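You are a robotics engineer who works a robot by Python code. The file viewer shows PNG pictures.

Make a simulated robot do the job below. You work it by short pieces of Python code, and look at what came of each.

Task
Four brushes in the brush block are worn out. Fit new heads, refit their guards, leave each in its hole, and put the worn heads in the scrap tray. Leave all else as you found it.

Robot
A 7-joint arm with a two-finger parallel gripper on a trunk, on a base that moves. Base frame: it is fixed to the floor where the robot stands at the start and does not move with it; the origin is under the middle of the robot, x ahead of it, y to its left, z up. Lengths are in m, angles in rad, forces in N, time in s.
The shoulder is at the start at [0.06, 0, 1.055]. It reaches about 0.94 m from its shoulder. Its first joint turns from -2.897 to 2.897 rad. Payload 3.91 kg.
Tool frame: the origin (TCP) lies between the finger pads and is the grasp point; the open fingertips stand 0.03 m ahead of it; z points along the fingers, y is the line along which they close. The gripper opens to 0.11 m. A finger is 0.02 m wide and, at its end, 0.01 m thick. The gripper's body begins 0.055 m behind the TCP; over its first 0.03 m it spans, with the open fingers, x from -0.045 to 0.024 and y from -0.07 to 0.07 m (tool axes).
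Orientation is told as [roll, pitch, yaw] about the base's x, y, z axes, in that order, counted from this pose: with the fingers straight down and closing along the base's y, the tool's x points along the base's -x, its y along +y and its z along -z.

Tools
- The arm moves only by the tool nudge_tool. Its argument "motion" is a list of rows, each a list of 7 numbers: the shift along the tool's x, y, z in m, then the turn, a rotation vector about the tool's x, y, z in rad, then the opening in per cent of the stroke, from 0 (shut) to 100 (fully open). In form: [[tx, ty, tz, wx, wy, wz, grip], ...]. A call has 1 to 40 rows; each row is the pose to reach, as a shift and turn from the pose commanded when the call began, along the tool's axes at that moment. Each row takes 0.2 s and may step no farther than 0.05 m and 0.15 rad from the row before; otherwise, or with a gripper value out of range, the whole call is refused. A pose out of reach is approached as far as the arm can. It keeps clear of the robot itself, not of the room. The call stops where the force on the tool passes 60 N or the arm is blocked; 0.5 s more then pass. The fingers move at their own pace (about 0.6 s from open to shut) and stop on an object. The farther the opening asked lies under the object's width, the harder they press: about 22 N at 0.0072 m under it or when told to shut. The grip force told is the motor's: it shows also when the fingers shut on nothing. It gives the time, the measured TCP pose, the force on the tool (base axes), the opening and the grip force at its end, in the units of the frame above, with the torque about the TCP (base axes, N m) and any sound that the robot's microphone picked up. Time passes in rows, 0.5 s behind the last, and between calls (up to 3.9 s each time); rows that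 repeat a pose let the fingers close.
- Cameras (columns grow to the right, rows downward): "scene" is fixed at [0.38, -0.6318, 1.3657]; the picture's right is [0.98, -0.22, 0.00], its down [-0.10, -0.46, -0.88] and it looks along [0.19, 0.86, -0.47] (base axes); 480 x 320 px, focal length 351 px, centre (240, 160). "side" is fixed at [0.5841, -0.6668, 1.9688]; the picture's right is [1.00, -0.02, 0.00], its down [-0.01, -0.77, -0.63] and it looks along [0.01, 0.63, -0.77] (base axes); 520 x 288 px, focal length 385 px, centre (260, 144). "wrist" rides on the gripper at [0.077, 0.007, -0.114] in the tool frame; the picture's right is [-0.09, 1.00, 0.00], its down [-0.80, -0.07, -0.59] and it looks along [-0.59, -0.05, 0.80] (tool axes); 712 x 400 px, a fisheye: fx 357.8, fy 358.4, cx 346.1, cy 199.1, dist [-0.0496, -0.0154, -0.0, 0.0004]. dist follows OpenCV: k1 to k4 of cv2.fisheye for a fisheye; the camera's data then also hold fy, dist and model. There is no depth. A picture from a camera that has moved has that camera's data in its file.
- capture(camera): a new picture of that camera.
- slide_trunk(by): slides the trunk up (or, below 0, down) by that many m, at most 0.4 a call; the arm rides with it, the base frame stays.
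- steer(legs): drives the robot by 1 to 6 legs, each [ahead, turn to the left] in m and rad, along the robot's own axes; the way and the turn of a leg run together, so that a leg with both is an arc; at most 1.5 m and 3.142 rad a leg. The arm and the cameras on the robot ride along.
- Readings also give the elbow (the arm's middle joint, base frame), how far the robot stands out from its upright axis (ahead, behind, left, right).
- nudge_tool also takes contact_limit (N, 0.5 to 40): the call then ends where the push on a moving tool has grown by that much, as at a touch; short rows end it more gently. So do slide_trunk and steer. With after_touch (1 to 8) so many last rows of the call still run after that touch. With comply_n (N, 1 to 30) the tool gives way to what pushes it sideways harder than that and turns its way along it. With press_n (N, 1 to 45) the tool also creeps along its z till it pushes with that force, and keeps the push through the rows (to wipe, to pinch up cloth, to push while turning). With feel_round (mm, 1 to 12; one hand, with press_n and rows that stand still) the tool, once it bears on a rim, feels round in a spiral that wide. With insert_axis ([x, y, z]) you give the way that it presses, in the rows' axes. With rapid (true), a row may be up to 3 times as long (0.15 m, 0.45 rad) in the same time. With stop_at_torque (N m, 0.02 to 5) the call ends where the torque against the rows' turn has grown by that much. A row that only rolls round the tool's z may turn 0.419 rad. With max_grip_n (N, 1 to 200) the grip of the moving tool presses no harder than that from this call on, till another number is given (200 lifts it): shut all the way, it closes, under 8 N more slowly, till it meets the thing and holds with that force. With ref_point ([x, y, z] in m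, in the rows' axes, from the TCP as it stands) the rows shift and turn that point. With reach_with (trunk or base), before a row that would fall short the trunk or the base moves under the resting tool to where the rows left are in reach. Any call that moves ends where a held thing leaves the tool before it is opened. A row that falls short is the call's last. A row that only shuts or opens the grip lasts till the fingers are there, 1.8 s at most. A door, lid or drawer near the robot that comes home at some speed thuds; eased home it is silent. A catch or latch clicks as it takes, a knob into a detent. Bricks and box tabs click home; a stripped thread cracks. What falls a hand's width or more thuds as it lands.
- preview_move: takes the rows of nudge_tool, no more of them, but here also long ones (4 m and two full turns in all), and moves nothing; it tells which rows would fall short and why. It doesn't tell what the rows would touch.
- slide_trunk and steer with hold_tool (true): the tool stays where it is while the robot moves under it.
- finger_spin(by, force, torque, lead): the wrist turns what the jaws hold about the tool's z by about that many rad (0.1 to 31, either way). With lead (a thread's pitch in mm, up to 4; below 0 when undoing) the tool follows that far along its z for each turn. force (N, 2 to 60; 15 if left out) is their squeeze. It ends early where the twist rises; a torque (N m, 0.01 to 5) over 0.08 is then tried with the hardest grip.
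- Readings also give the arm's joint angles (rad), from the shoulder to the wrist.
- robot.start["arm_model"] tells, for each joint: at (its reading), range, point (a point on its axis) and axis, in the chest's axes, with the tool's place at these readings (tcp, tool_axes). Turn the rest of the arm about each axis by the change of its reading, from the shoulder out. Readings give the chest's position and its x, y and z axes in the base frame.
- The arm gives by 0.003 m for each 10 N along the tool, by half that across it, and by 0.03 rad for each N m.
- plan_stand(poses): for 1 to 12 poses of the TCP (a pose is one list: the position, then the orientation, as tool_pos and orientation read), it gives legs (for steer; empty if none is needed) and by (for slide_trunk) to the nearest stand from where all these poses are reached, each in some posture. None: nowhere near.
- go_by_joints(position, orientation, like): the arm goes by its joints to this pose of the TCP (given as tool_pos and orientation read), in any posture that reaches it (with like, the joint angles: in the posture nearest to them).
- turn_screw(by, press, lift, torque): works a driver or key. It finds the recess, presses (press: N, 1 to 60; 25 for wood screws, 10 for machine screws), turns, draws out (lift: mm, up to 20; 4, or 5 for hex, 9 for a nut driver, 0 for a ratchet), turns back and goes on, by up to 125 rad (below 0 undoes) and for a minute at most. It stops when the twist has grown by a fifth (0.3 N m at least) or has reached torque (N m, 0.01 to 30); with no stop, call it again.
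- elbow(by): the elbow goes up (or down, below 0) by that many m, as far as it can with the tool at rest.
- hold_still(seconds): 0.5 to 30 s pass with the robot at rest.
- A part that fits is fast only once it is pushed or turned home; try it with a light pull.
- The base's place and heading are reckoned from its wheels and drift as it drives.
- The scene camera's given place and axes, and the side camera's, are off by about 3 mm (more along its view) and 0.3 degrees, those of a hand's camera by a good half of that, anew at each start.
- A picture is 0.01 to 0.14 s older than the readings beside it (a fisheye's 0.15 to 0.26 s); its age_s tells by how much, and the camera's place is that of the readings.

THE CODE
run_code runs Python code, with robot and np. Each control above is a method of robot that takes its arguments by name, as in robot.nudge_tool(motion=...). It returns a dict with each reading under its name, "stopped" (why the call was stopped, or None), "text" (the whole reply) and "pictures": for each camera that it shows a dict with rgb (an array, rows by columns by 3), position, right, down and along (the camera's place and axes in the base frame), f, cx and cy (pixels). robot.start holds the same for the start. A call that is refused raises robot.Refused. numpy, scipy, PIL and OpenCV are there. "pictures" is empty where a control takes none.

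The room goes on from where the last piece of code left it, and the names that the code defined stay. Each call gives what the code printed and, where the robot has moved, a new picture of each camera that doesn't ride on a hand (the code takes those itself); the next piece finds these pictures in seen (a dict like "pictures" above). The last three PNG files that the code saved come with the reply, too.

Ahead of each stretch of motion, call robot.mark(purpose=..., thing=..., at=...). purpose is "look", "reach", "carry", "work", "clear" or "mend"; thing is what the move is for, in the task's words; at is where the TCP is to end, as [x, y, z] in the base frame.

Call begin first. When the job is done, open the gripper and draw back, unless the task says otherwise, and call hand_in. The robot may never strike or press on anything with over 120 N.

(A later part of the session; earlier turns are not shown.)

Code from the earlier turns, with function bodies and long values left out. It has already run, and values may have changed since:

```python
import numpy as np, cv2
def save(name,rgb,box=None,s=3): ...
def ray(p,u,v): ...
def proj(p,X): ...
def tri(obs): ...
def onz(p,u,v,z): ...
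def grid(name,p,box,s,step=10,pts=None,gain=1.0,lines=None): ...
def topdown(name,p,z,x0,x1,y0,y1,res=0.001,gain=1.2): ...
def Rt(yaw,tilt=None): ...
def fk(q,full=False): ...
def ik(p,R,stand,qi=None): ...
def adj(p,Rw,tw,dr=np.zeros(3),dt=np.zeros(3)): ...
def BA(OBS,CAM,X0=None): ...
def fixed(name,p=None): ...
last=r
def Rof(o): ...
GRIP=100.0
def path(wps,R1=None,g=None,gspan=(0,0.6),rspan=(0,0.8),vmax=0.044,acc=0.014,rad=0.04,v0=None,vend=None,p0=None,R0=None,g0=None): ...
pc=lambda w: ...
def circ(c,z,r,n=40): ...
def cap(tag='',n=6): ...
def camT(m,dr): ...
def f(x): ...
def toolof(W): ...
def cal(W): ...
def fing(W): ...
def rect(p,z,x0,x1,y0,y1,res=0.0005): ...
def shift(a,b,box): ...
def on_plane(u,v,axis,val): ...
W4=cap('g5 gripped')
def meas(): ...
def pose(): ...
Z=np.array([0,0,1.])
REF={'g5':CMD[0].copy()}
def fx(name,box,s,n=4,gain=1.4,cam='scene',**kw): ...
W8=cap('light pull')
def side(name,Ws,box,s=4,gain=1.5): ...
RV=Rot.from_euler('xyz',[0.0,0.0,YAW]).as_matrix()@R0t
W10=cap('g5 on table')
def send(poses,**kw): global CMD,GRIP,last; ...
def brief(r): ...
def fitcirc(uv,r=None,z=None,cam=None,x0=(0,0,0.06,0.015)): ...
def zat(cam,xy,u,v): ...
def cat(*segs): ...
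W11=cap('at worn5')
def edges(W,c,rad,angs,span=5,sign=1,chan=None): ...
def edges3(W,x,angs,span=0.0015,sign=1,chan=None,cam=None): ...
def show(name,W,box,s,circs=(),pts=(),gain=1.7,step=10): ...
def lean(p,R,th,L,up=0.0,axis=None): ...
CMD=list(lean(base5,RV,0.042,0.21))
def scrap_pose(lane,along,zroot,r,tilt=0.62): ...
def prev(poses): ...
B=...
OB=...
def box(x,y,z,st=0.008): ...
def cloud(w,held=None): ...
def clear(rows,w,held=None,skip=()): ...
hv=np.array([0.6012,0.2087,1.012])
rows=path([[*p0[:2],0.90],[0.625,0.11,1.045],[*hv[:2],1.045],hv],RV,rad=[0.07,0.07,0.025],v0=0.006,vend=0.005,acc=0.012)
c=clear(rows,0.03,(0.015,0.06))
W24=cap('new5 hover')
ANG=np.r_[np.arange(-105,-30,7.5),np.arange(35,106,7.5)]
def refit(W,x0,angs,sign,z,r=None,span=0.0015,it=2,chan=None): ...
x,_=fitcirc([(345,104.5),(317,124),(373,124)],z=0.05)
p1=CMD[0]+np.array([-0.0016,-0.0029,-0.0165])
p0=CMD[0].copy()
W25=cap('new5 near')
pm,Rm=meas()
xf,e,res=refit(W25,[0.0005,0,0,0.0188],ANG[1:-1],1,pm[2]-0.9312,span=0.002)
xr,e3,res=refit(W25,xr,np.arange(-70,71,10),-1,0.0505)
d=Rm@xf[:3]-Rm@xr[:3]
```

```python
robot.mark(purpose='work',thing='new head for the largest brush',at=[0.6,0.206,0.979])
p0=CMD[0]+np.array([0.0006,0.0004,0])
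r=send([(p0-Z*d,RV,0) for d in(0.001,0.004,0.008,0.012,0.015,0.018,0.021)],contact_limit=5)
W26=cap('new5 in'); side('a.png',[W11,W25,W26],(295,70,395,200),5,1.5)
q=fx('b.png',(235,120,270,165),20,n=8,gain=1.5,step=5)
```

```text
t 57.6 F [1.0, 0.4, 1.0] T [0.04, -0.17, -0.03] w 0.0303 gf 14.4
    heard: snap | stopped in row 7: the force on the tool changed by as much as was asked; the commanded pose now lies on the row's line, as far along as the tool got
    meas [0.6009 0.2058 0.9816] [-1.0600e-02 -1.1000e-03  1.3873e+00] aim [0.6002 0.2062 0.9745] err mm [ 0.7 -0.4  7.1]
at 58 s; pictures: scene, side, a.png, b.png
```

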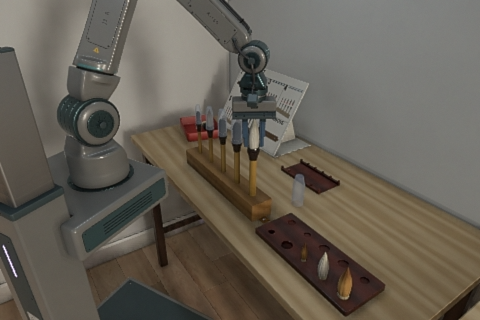

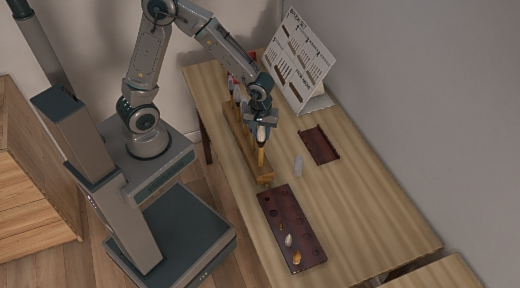

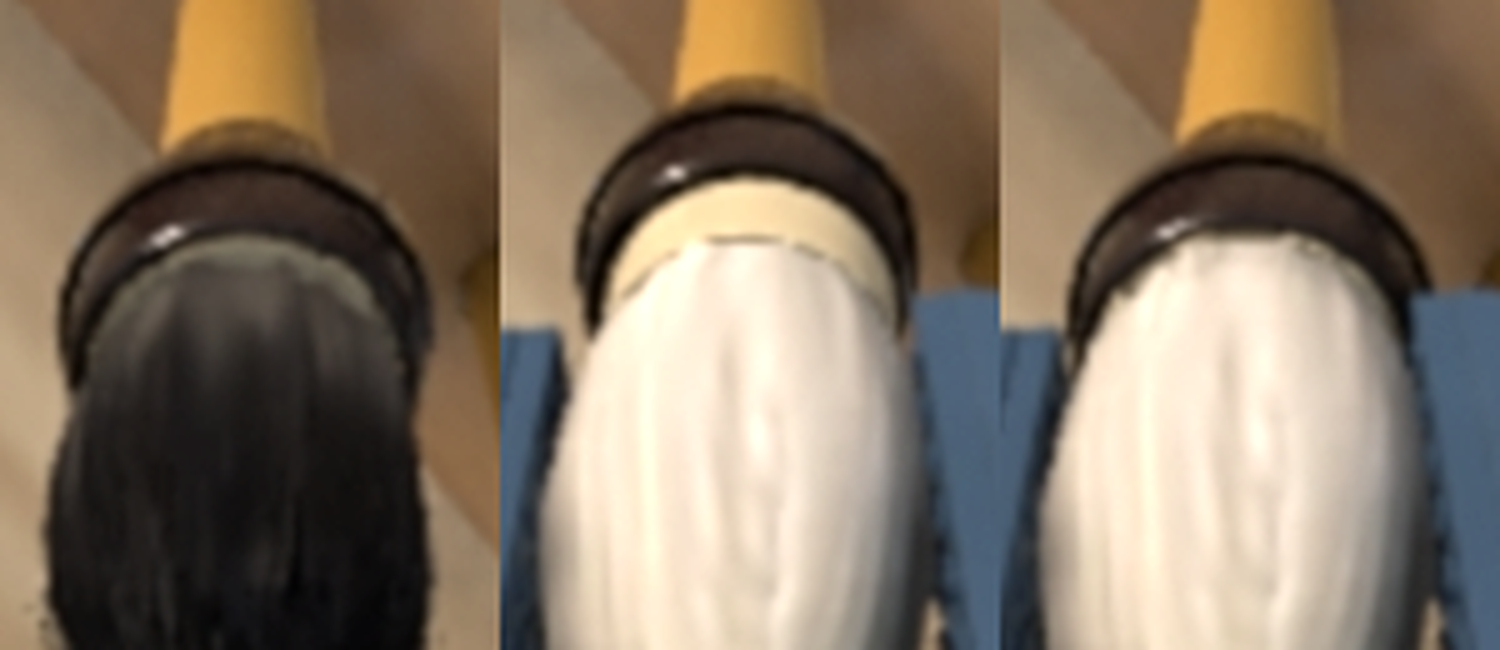

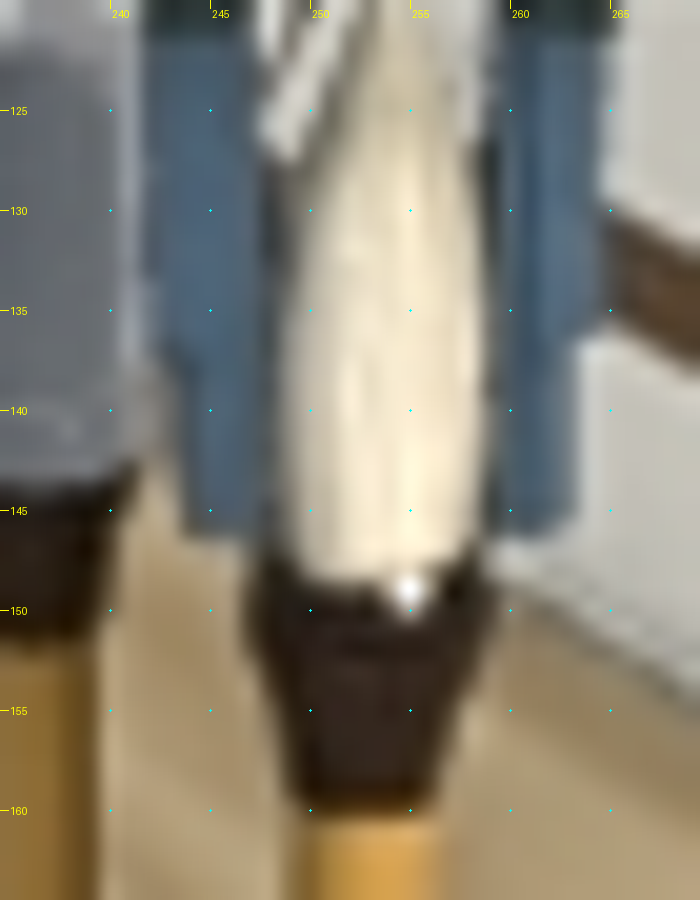

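```python
p0=CMD[0].copy(); g=pc(0.056)
send([(p0-Z*0.002,RV,0),(p0-Z*0.0035,RV,0)])
OB['b5']=[B[5],1.035,0.018]
gp=np.array([0.742,0.2095,0.7925])
robot.mark(purpose='reach',thing='guard of the largest brush',at=list(gp))
rows=[(p0,RV,g)]+path([[*p0[:2],1.10],[*gp[:2],1.09],gp],RV,g=g,g0=g,p0=p0,rad=[0.03,0.09],v0=0.008,vend=0.006)
print(clear(rows[5:],0.056,skip=('park',)))
send(rows)
W27=cap('at parked g5'); side('a.png',[W10,W27],(260,70,430,250),4,1.6)
q=fx('b.png',(235,105,270,165),16,n=8,gain=1.3,step=5)
```

```text
t 58.2 F [0.4, 0.0, 8.4] T [-0.01, -0.13, -0.02] w 0.0303 gf 14.2
    meas [0.6005 0.2061 0.9817] [-0.0128 -0.0022  1.3883] aim [0.6009 0.2058 0.9781] err mm [-0.4  0.3  3.6]
{'b4': (0.039, 0), 'b5': (0.0, 0)}
t 61.8 F [0.2, -0.9, 0.6] T [0.02, -0.02, 0.01] w 0.0566 gf 0.2
    meas [0.7416 0.2095 0.7943] [-3.2000e-03 -2.0000e-04  1.3893e+00] aim [0.742  0.2095 0.7925] err mm [-0.4  0.   1.8]
at 62 s; pictures: scene, side, a.png, b.png
```

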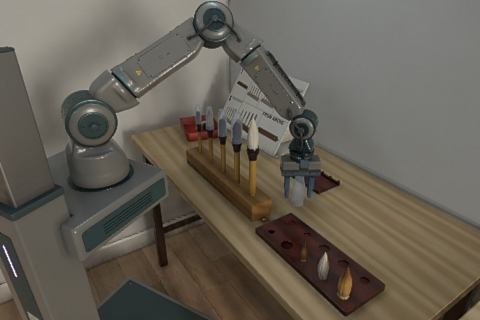

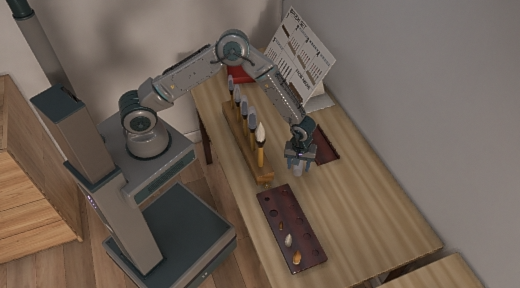

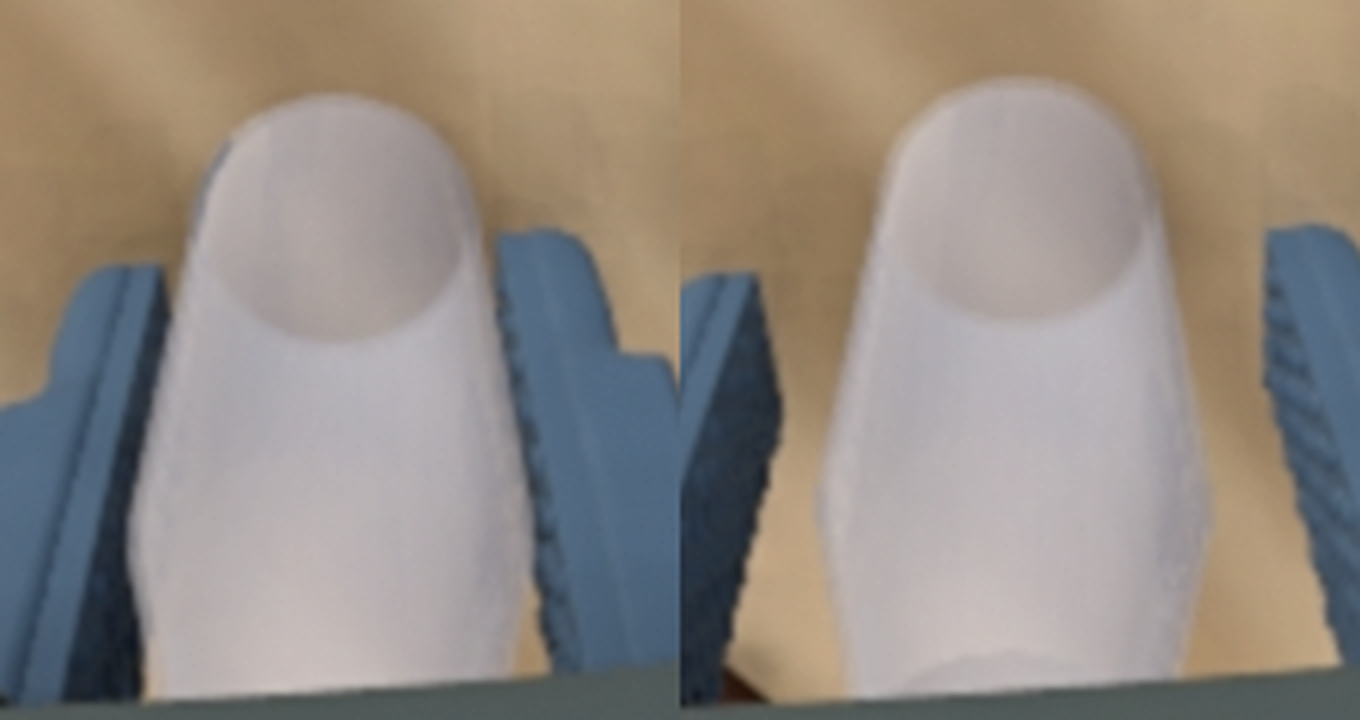

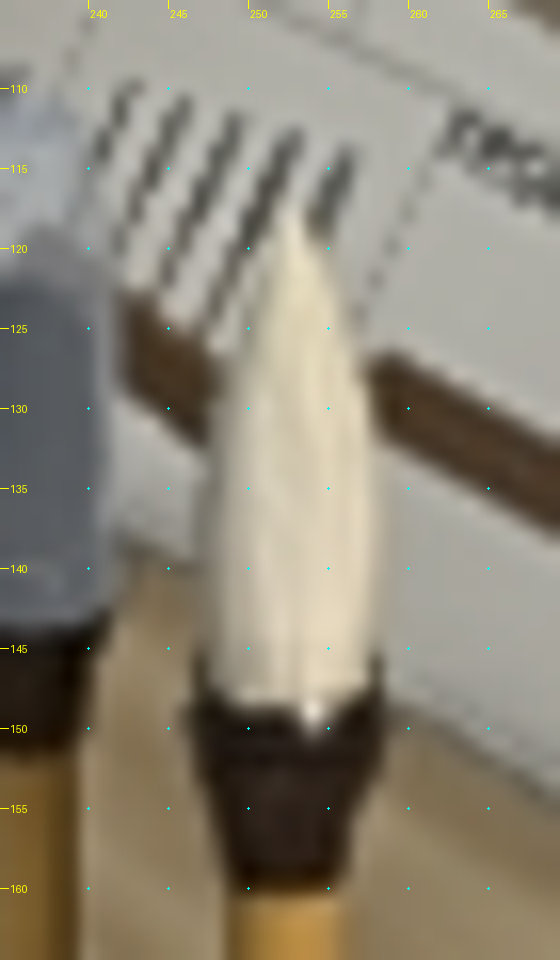

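```python
BR=(-1,0,1)
pm,Rm=meas()
x10,e,res=refit(W10,[-0.0016,-0.0008,0,0.0187],np.arange(-80,81,10),-1,0.0613,chan=BR); print('before',x10.round(5),res)
xg,e,res=refit(W27,[0.0,0.0005,0,0.0187],np.arange(-80,81,10),-1,pm[2]-0.7302,chan=BR,span=0.002); print('now',xg.round(5),res)
p0=CMD[0]+RV@np.array([xg[0],xg[1]+0.0003,0.001])
send([(p0,RV,GRIP),(p0,RV,0),(p0,RV,0)],max_grip_n=200)
W28=cap('g5 regripped')
del OB['park']
robot.mark(purpose='carry',thing='guard of the largest brush',at=[0.600,0.207,0.993])
hv=np.array([0.5995,0.207,1.075])
rows=path([[*p0[:2],1.125],[*hv[:2],1.125],[*hv[:2],1.108]],RV,rad=[0.09,0.017],v0=0.008,vend=0.005)
c=clear(rows,0.037,(0.019,0.063)); print(len(rows),c); assert all(v[0]>=0.008 for v in c.values())
send(rows)
W29=cap('g5 hover'); show('a.png',W29,(280,20,410,200),6,gain=1.5)
q=fx('b.png',(235,80,270,165),12,n=8,gain=1.3,step=5)
```

```text
before [-0.00231 -0.00061  0.0613   0.01918] 0.11142857142857142
now [-7.500e-04 -2.000e-05  6.384e-02  1.897e-02] 0.2111764705882353
t 62.7 F [-0.8, 0.8, 0.0] T [-0.01, 0.0, 0.02] w 0.036 gf 21.8
    mean force: [-0.1, -0.07, -0.19]
    meas [0.7414 0.21   0.7935] [-0.0033 -0.0028  1.3879] aim [0.7419 0.2103 0.7915] err mm [-0.5 -0.2  2. ]
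14 {'b5': (0.01, 13)}
t 65.9 F [0.7, 0.3, -0.5] T [-0.01, -0.03, 0.02] w 0.036 gf 21.9
    meas [0.599  0.2068 1.1088] [-2.200e-03 -6.000e-04  1.387e+00] aim [0.5995 0.207  1.108 ] err mm [-0.5 -0.2  0.8]
at 66 s; pictures: scene, side, a.png, b.png
```

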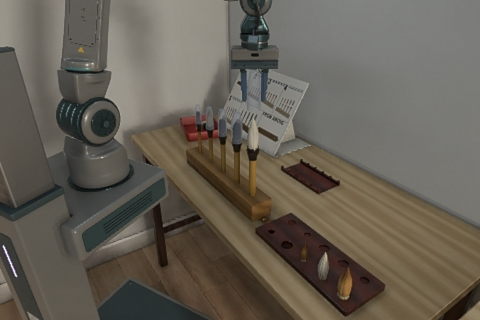

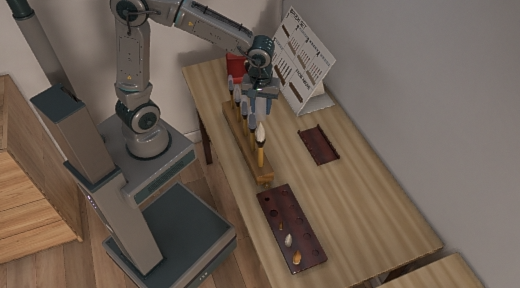

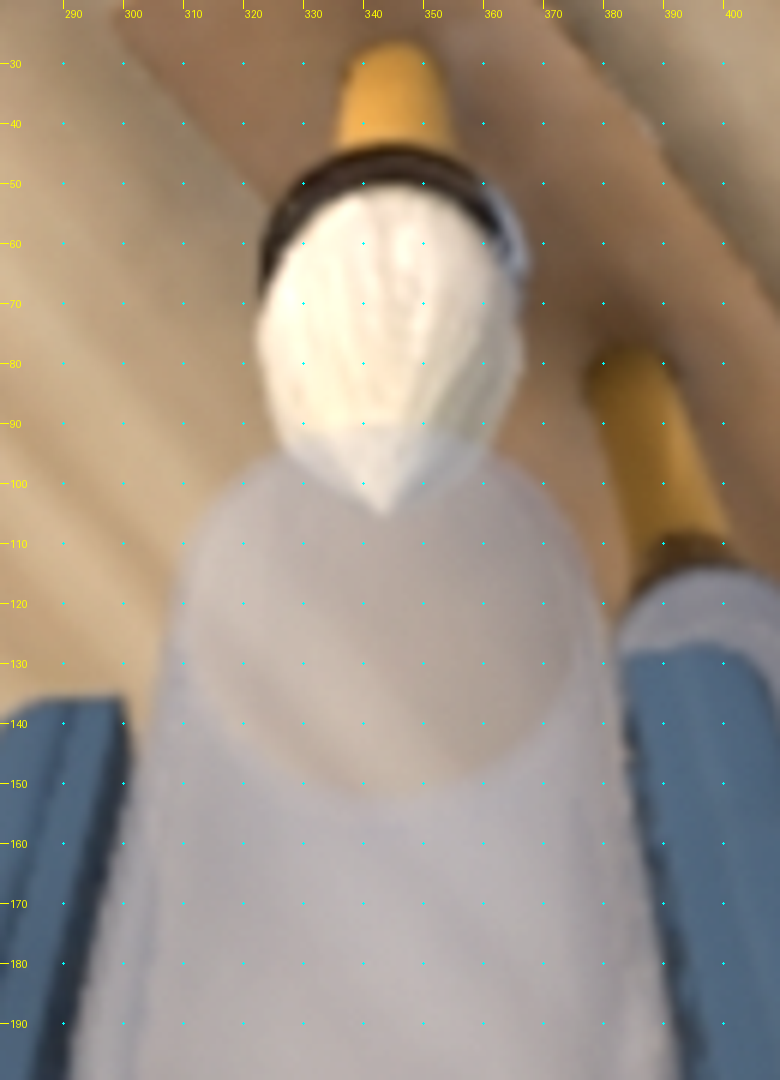

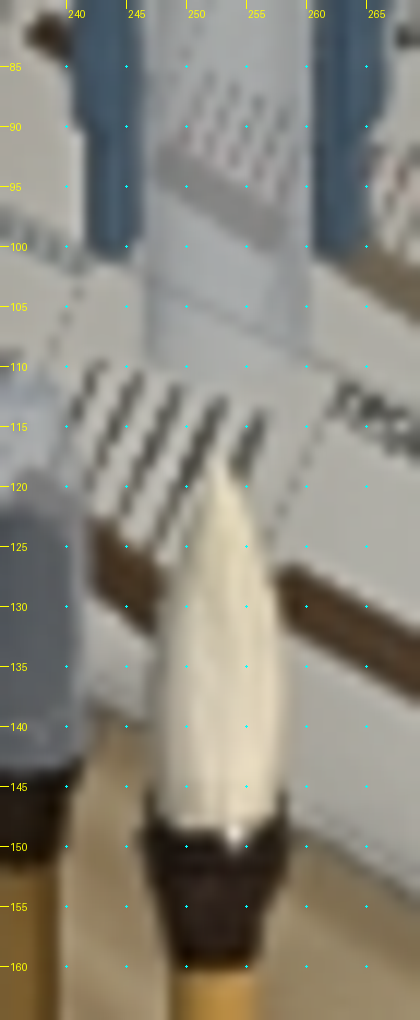

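```python
pm,Rm=meas()
xg,e,res=refit(W28,[0.0,0.0,0,0.019],np.arange(-80,81,10),-1,0.063,chan=BR,r=0.019); print('guard',xg.round(5),res)
x,_=fitcirc([(344.5,43),(322.5,64),(367.5,64)],z=pm[2]-0.9312); xf,e,res=refit(W29,x,np.r_[np.arange(-95,-30,7.5),np.arange(30,60,7.5)],1,pm[2]-0.9312,r=0.0188); print('shoulder',x.round(5),xf.round(5),res)
tip=on_plane(343.3,105.5,2,pm[2]-1.026); print('tip',tip.round(4))
print((Rm@xf[:3]-Rm@xg[:3]).round(4),(Rm@tip-Rm@xg[:3]).round(4))
```

```text
guard [-0.00074 -0.00038  0.063    0.019  ] 0.11428571428571431
shoulder [0.00202 0.00074 0.17846 0.01874] [0.00109 0.00045 0.17846 0.0188 ] 0.12400000000000003
tip [ 0.0012 -0.0003  0.0837]
[-0.0009 -0.0016 -0.1155] [-0.0004 -0.0019 -0.0207]
at 66 s; pictures: none, as the robot has not moved
```

```python
robot.mark(purpose='work',thing='guard of the largest brush',at=[0.599,0.2055,0.993])
p0=CMD[0].copy(); p1=p0+np.array([-0.0006,-0.0013,0])
send(path([p1-Z*0.02,[*p1[:2],1.045]],RV,vmax=0.02,acc=0.008,vend=0.005))
W30=cap('g5 near'); pm,Rm=meas()
xf,e,res=refit(W30,[0,0,0,0.0188],np.r_[np.arange(-80,-25,7.5),np.arange(30,81,7.5)],1,pm[2]-0.9312,r=0.0188,span=0.0025); print('shoulder',xf.round(5),res,(Rm@xf[:3]-Rm@xg[:3]).round(4))
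show('a.png',W30,(290,45,400,175),8,[xf,xg],e,gain=1.4)
```

```text
t 67.4 F [0.0, -0.6, -0.7] T [0.01, 0.0, -0.04] w 0.036 gf 22.2
    meas [0.5974 0.2045 1.0445] [-2.6000e-03 -5.0000e-04  1.3873e+00] aim [0.5989 0.2057 1.045 ] err mm [-1.5 -1.2 -0.5]
shoulder [-0.00159 -0.00084  0.11306  0.0188 ] 0.5526666666666666 [ 0.0007  0.0008 -0.0501]
at 67 s; pictures: scene, side, a.png
```

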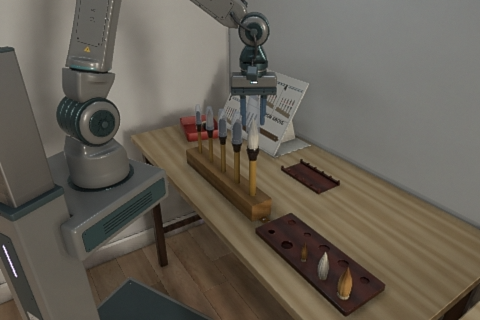

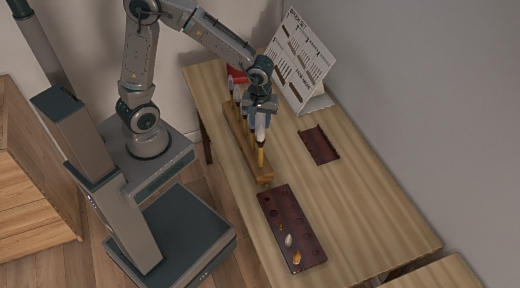

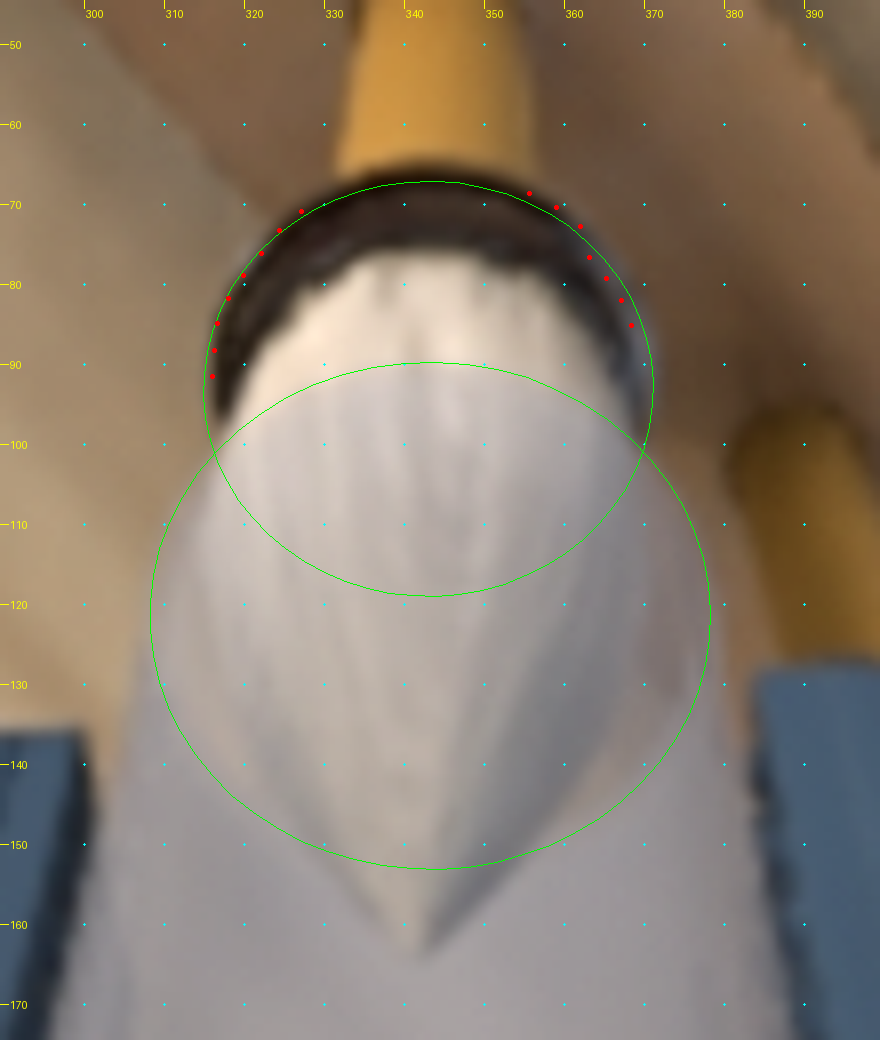

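```python
p0=CMD[0].copy()
r=send([(p0-Z*d,RV,0) for d in(0.005,0.015,0.025,0.035,0.042,0.047,0.051,0.054,0.057)],contact_limit=6)
W31=cap('g5 on'); side('a.png',[W4,W8,W31],(290,70,400,200),4.5,1.5)
q=fx('b.png',(225,105,275,170),14,n=8,gain=1.5,step=5)
```

```text
t 70.4 F [1.3, 0.0, 1.4] T [0.03, 0.02, -0.05] w 0.036 gf 22.3
    stopped in row 9: the force on the tool changed by as much as was asked; the commanded pose now lies on the row's line, as far along as the tool got
    meas [0.598  0.2058 0.9924] [-1.9000e-03 -1.1000e-03  1.3865e+00] aim [0.5989 0.2057 0.988 ] err mm [-0.9  0.1  4.4]
at 70 s; pictures: scene, side, a.png, b.png
```

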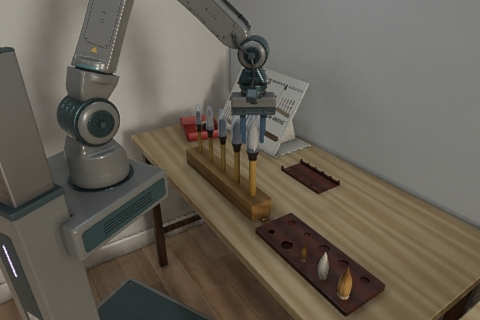

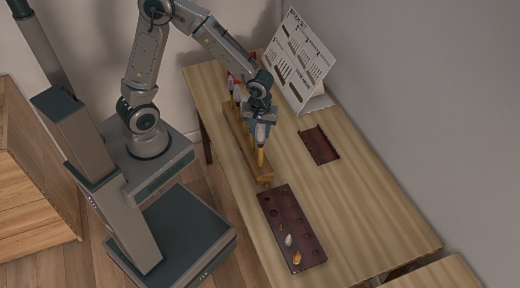

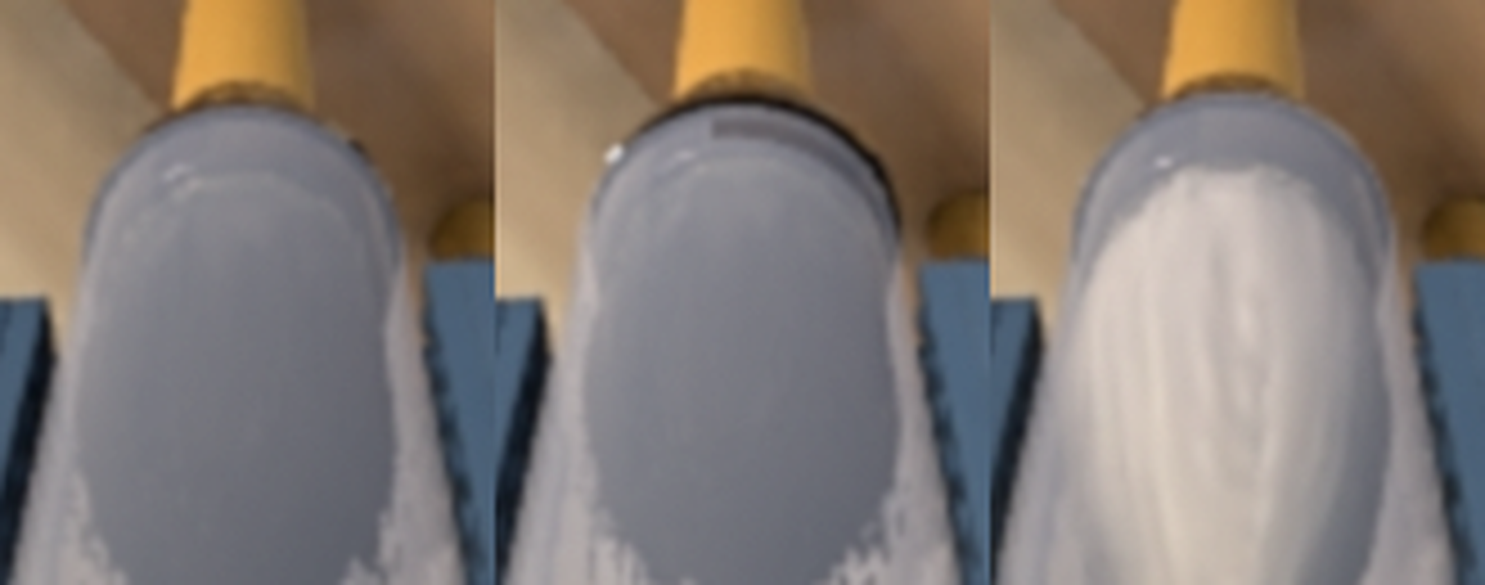

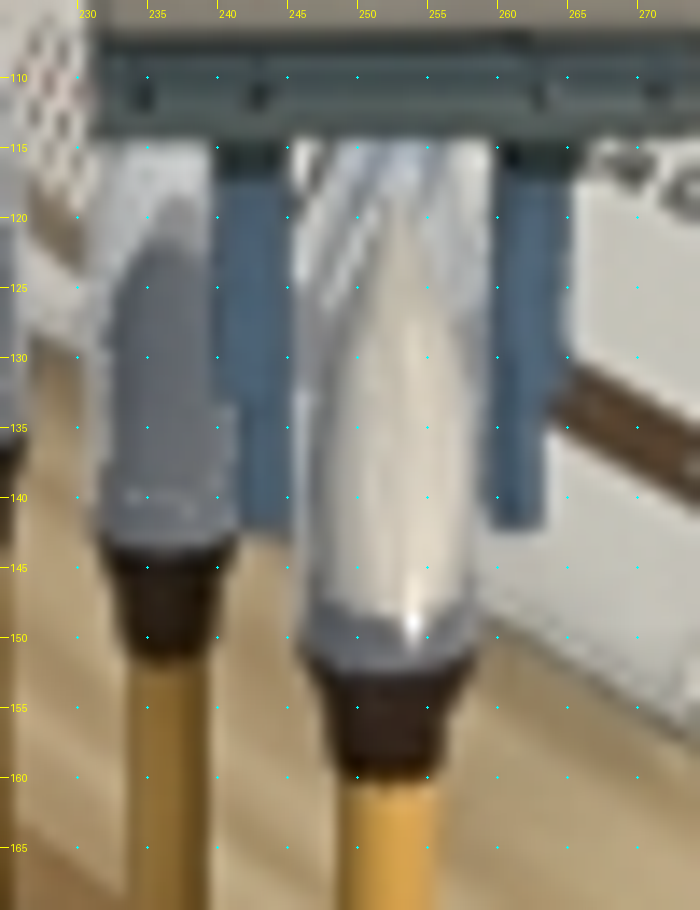

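```python
p0=CMD[0].copy()
r=send([(p0-Z*d,RV,0) for d in(0.002,0.004,0.004)])
W32=cap('g5 pressed'); side('a.png',[W4,W31,W32],(290,70,400,200),4.5,1.5)
```

```text
t 71.1 F [-1.1, 0.4, 7.7] T [0.04, -0.02, -0.03] w 0.036 gf 21.6
    meas [0.5979 0.2058 0.9923] [-0.0028 -0.0023  1.3859] aim [0.5989 0.2057 0.9884] err mm [-1.   0.1  3.9]
at 71 s; pictures: scene, side, a.png
```

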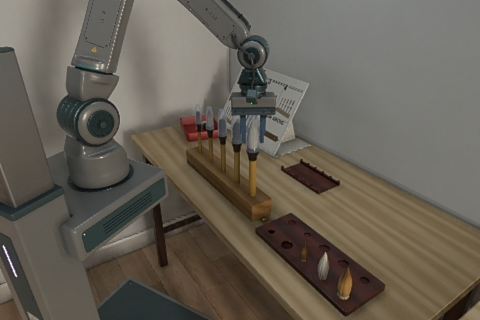

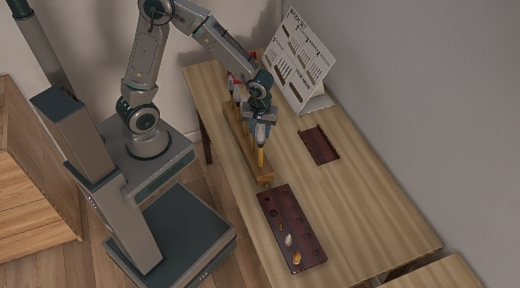

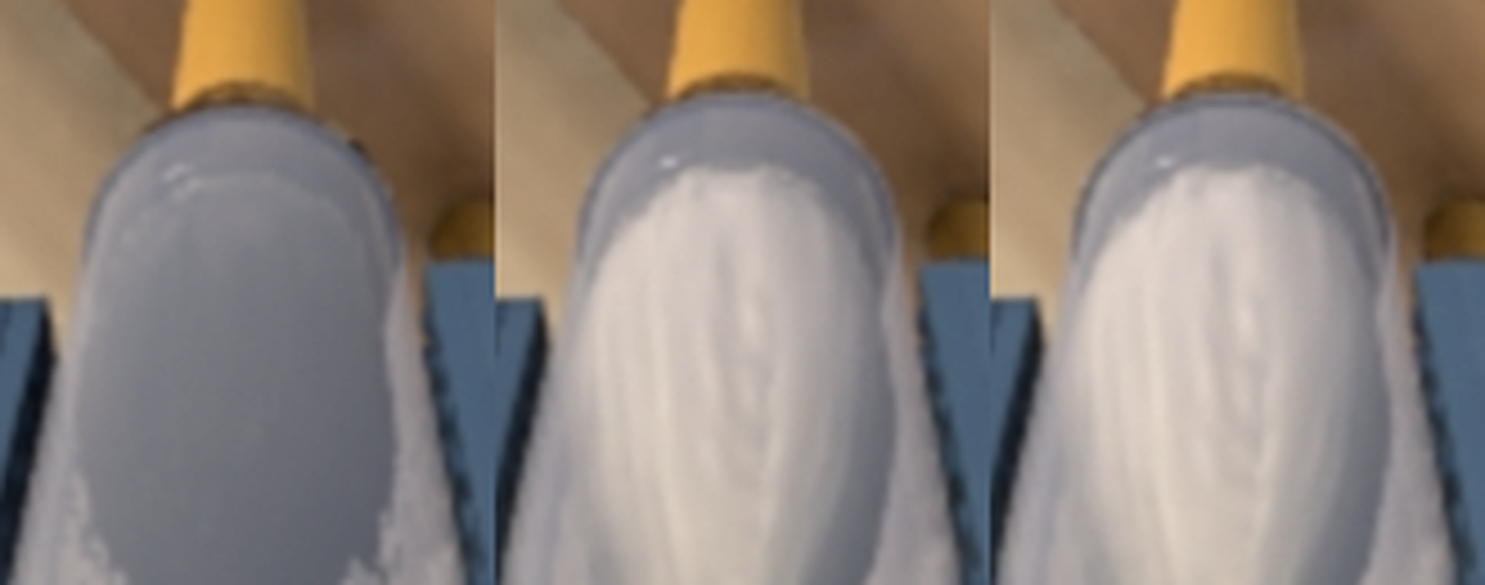

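```python
r=send([(p0-Z*d,RV,0) for d in(0.006,0.0075,0.0075)])
W33=cap('g5 pressed2')
r=send([(p0+Z*d,RV,0) for d in(-0.003,0.0,0.002,0.004)])
W34=cap('g5 test pull'); side('a.png',[W31,W33,W34],(290,30,400,200),4.5,1.5)
print(shift(W33,W34,(315,100,375,200)),shift(W33,W34,(250,0,330,80)))
```

```text
t 71.8 F [-0.2, 1.0, 16.6] T [0.07, 0.11, 0.02] w 0.036 gf 22.1
    heard: snap
    meas [0.5987 0.2054 0.9918] [-0.0037 -0.0046  1.3875] aim [0.5989 0.2057 0.9849] err mm [-0.2 -0.3  6.9]
t 72.9 F [0.0, -0.2, -1.7] T [0.01, 0.0, 0.01] w 0.036 gf 21.8
    meas [0.599  0.2066 0.9972] [-0.0049 -0.0021  1.3861] aim [0.5989 0.2057 0.9964] err mm [0.1 0.9 0.7]
(array([ 0.57, -1.41], dtype=float32), 0.9977) (array([ 0.21, -0.68], dtype=float32), 0.9916)
at 73 s; pictures: scene, side, a.png
```

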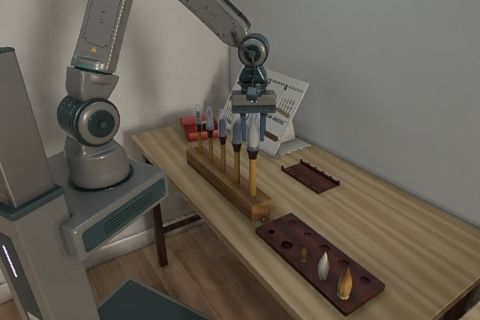

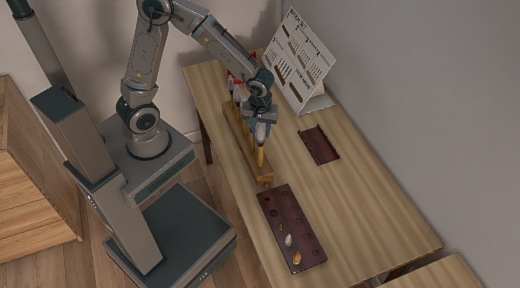

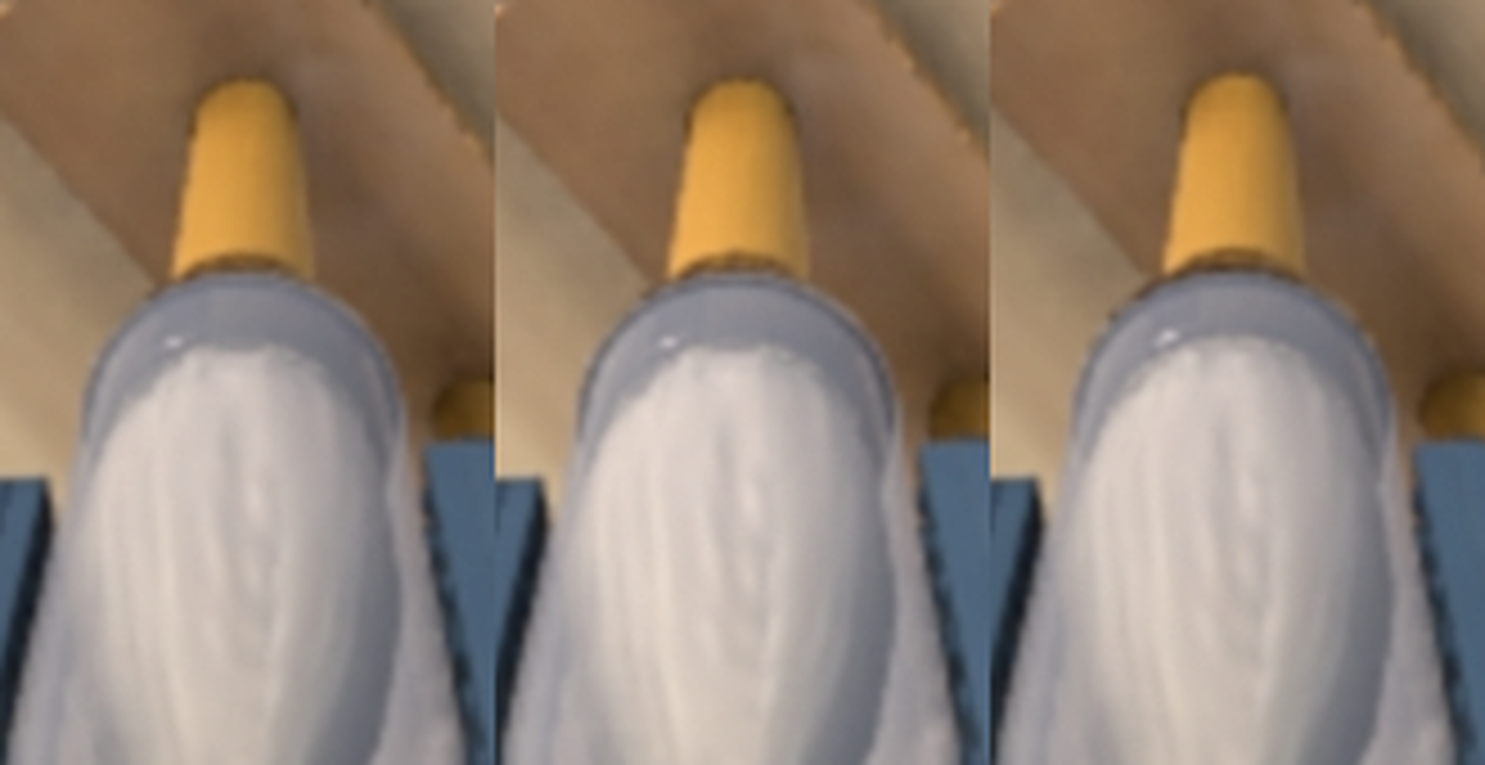

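```python
robot.mark(purpose='work',thing='largest brush, home in its hole',at=list(p0))
r=send([(p0+Z*d,RV,0) for d in(0.001,-0.003,-0.0065)])
W35=cap('g5 final',n=3)
g=pc(0.054); gp=np.array([0.5695,0.280,0.977])
robot.mark(purpose='reach',thing='guard of the second largest worn brush',at=list(gp))
rows=[(p0,RV,0),(p0,RV,g)]+path([[*p0[:2],1.10],[*gp[:2],1.09],gp],RV,g=g,g0=g,p0=p0,rad=[0.025,0.03],v0=0.008,vend=0.006)
for q in rows: print(q[0].round(3),end=' ')
OB['b5']=[B[5],1.035,0.019]
print(clear(rows[2:],0.054))
send(rows)
W36=cap('at g4'); show('a.png',W36,(260,30,430,250),5,gain=1.5)
q=fx('b.png',(210,95,280,200),10,n=8,gain=1.5,step=5)
```

```text
t 73.9 F [-0.5, 2.0, 15.5] T [0.25, 0.11, 0.02] w 0.036 gf 22.2
    meas [0.5988 0.2045 0.9924] [-0.0054 -0.0063  1.3886] aim [0.5989 0.2057 0.9859] err mm [-0.1 -1.2  6.4]
[0.599 0.206 0.992] [0.599 0.206 0.992] [0.599 0.206 1.   ] [0.599 0.206 1.02 ] [0.599 0.206 1.054] [0.597 0.212 1.093] [0.582 0.248 1.094] [0.57  0.278 1.073] [0.57  0.28  1.033] [0.57  0.28  1.001] [0.57  0.28  0.983] [0.57  0.28  0.977] {'b3': (0.031, 9), 'b4': (0.01, 9), 'b5': (0.006, 0)}
t 76.8 F [-0.3, 0.1, 0.2] T [0.0, 0.01, 0.04] w 0.0543 gf 0.0
    meas [0.5683 0.28   0.9779] [-0.0054  0.0048  1.3858] aim [0.5695 0.28   0.977 ] err mm [-1.2 -0.   0.9]
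at 77 s; pictures: scene, side, a.png, b.png
```

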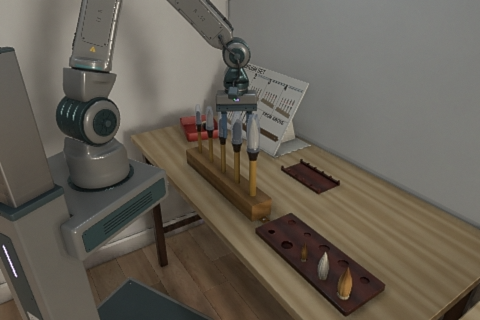

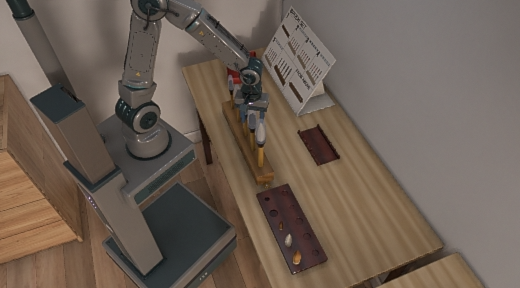

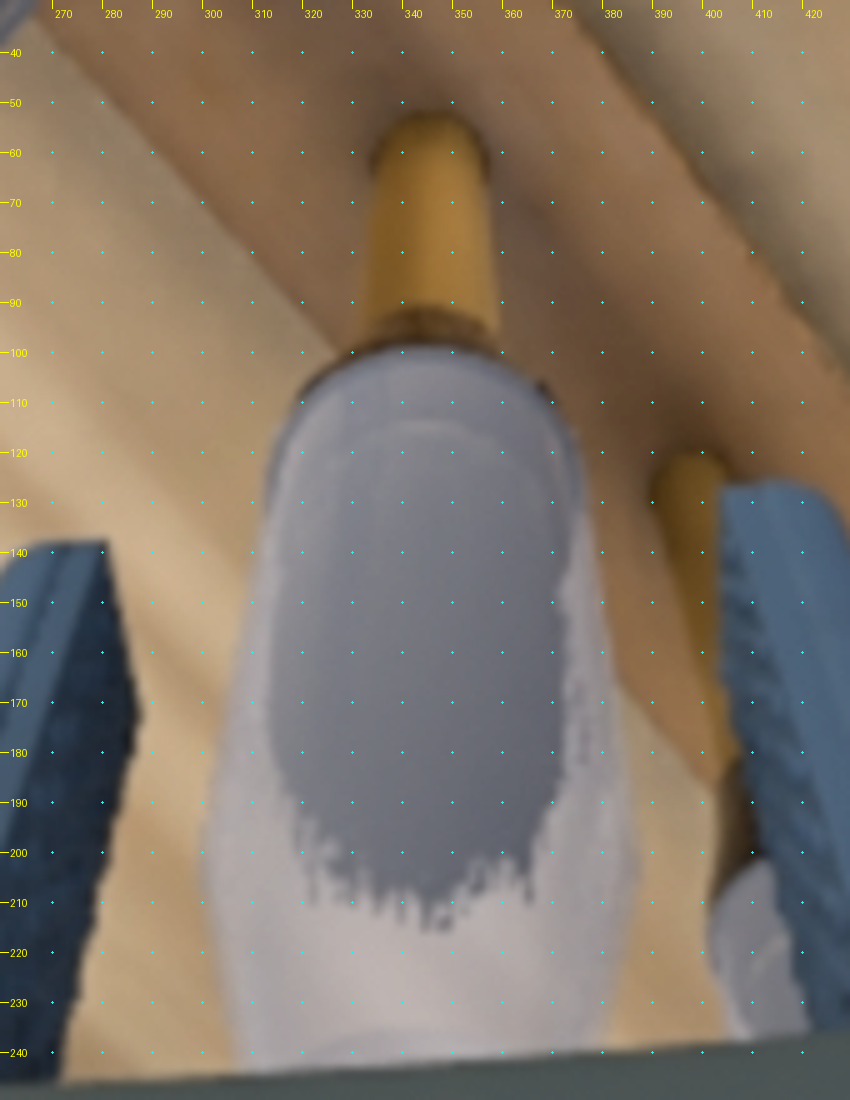

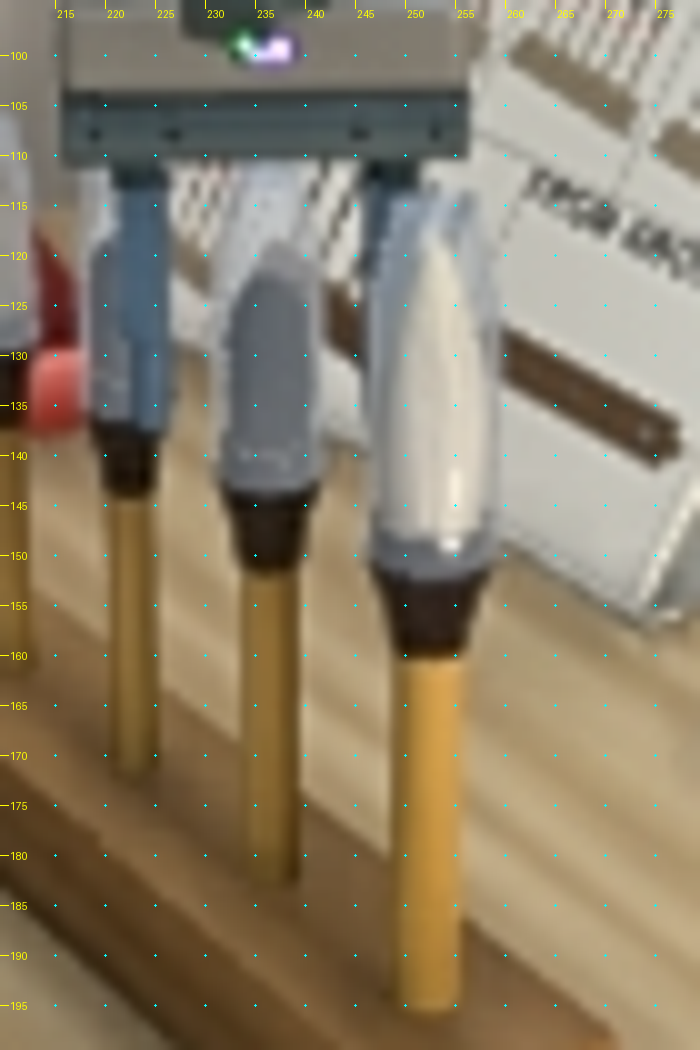

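```python
def resync(k=1.0):
    pm=(meas()[0]+np.array(last['tool_pos'])+[0,0,0.0007])/2; CMD[0]=CMD[0]+k*(pm-CMD[0])
def mforce():
    for l in last['text'].split('\n'):
        if l.startswith('mean force'): return np.array(eval(l.split(':')[1]))
    return np.array(last['wrist_force'])
def lean2(p,th,up=0.0):
    L=p[2]-0.765; q,_=lean(p,RV,th,L,up); _,R=lean(p,RV,min(th,0.04)+0.5*max(th-0.04,0),L); return q,R
def holeM():
    F=mforce(); T=np.array(last['ft_torque']); L=CMD[0][2]-0.765
    M=T+np.cross(Z*L,F); return M,np.linalg.norm(M[:2])
def bind(p,Mt,first=(0.015,0.03,0.04),pre=()):
    th=first[-1]; send(list(pre)+[(*lean2(p,t),0) for t in first]+[(*lean2(p,th),0)]*2)
    for _ in range(5):
        M,m=holeM(); print('   th',round(th,4),'M',M.round(2))
        if m>=Mt or th>=0.085: break
        th+=0.010 if m<0.15 else 0.006
        send([(*lean2(p,th),0)]*3)
    return th
resync(0.7); pm,Rm=meas()
xg,e,res=refit(W36,[-0.0005,0.0003,0,0.0167],np.arange(-80,81,10),-1,pm[2]-0.923,chan=BR,span=0.002); print('guard',xg.round(5),res,on_plane(343.5,203,0,xg[0]).round(4))
show('a.png',W36,(300,85,390,160),10,[xg],e,gain=1.4)
```

```text
guard [-0.00049  0.00029  0.05487  0.01675] 0.075 [-0.0005  0.     -0.0093]
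at 77 s; pictures: a.png
```

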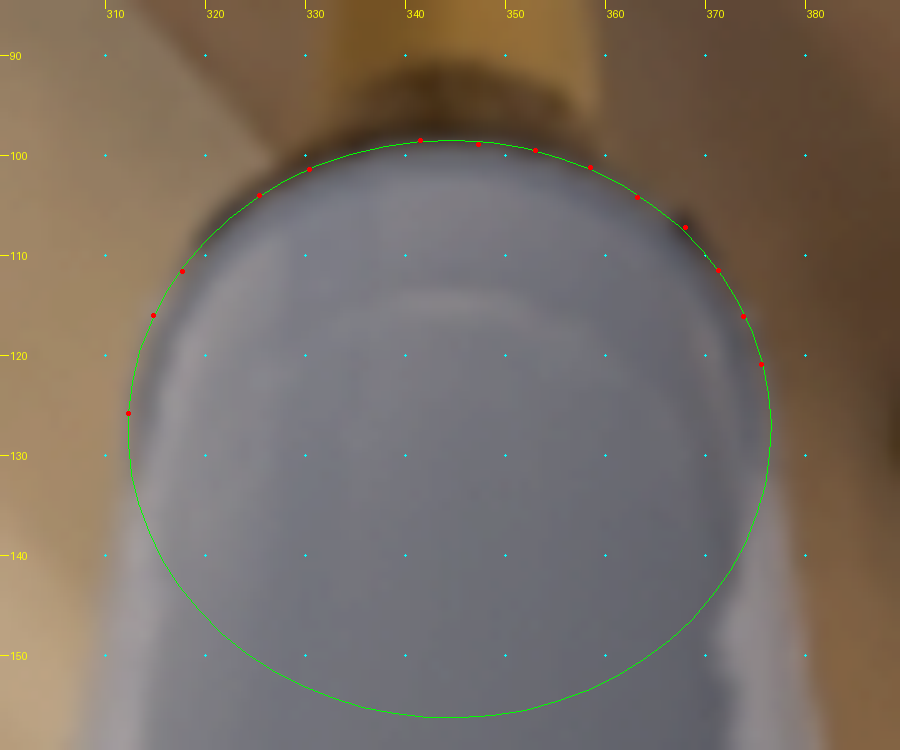

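```python
p4=CMD[0]+RV@np.array([-0.0003,0.0002,0]); REF['g4']=p4.copy()
robot.mark(purpose='work',thing='guard of the second largest worn brush',at=list(p4+Z*0.007))
th=bind(p4,0.3,pre=[(p4,RV,0),(p4,RV,0)])
W37=cap('g4 bound',n=3)
send([(*lean2(p4,th,u),0) for u in(0.002,0.004,0.006)])
W38=cap('g4 pulled',n=3); side('a.png',[W36,W37,W38],(290,30,400,240),4.5,1.5)
```

```text
t 78.7 F [0.9, -1.0, 0.6] T [-0.07, 0.03, 0.0] w 0.0322 gf 22.0
    mean force: [0.32, -0.95, 0.45]
    meas [0.561  0.2814 0.9783] [-0.0436  0.0052  1.3861] aim [0.5602 0.2818 0.9775] err mm [ 0.9 -0.4  0.9]
   th 0.04 M [0.13 0.1  0.  ]
t 79.4 F [0.0, -0.6, -0.2] T [-0.11, -0.07, 0.03] w 0.0322 gf 21.9
    mean force: [0.44, -0.4, 0.37]
    meas [0.5608 0.2814 0.9776] [-0.0461  0.0043  1.3859] aim [0.5589 0.2821 0.9774] err mm [ 1.8 -0.6  0.2]
   th 0.046 M [-0.03  0.02  0.03]
t 80.1 F [3.0, -1.3, 2.8] T [-0.05, -0.1, -0.01] w 0.0322 gf 22.5
    mean force: [2.55, -0.67, 2.81]
    meas [0.559  0.2818 0.9778] [-0.0603  0.0054  1.3852] aim [0.5568 0.2825 0.9773] err mm [ 2.1 -0.7  0.5]
   th 0.056 M [ 0.09  0.44 -0.01]
t 81.1 F [1.1, -1.1, -1.4] T [-0.02, -0.03, -0.03] w 0.0322 gf 22.5
    heard: pop
    meas [0.5579 0.2836 0.9841] [-0.0564  0.0039  1.3869] aim [0.5565 0.2825 0.9833] err mm [1.4 1.1 0.9]
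at 81 s; pictures: scene, side, a.png
```

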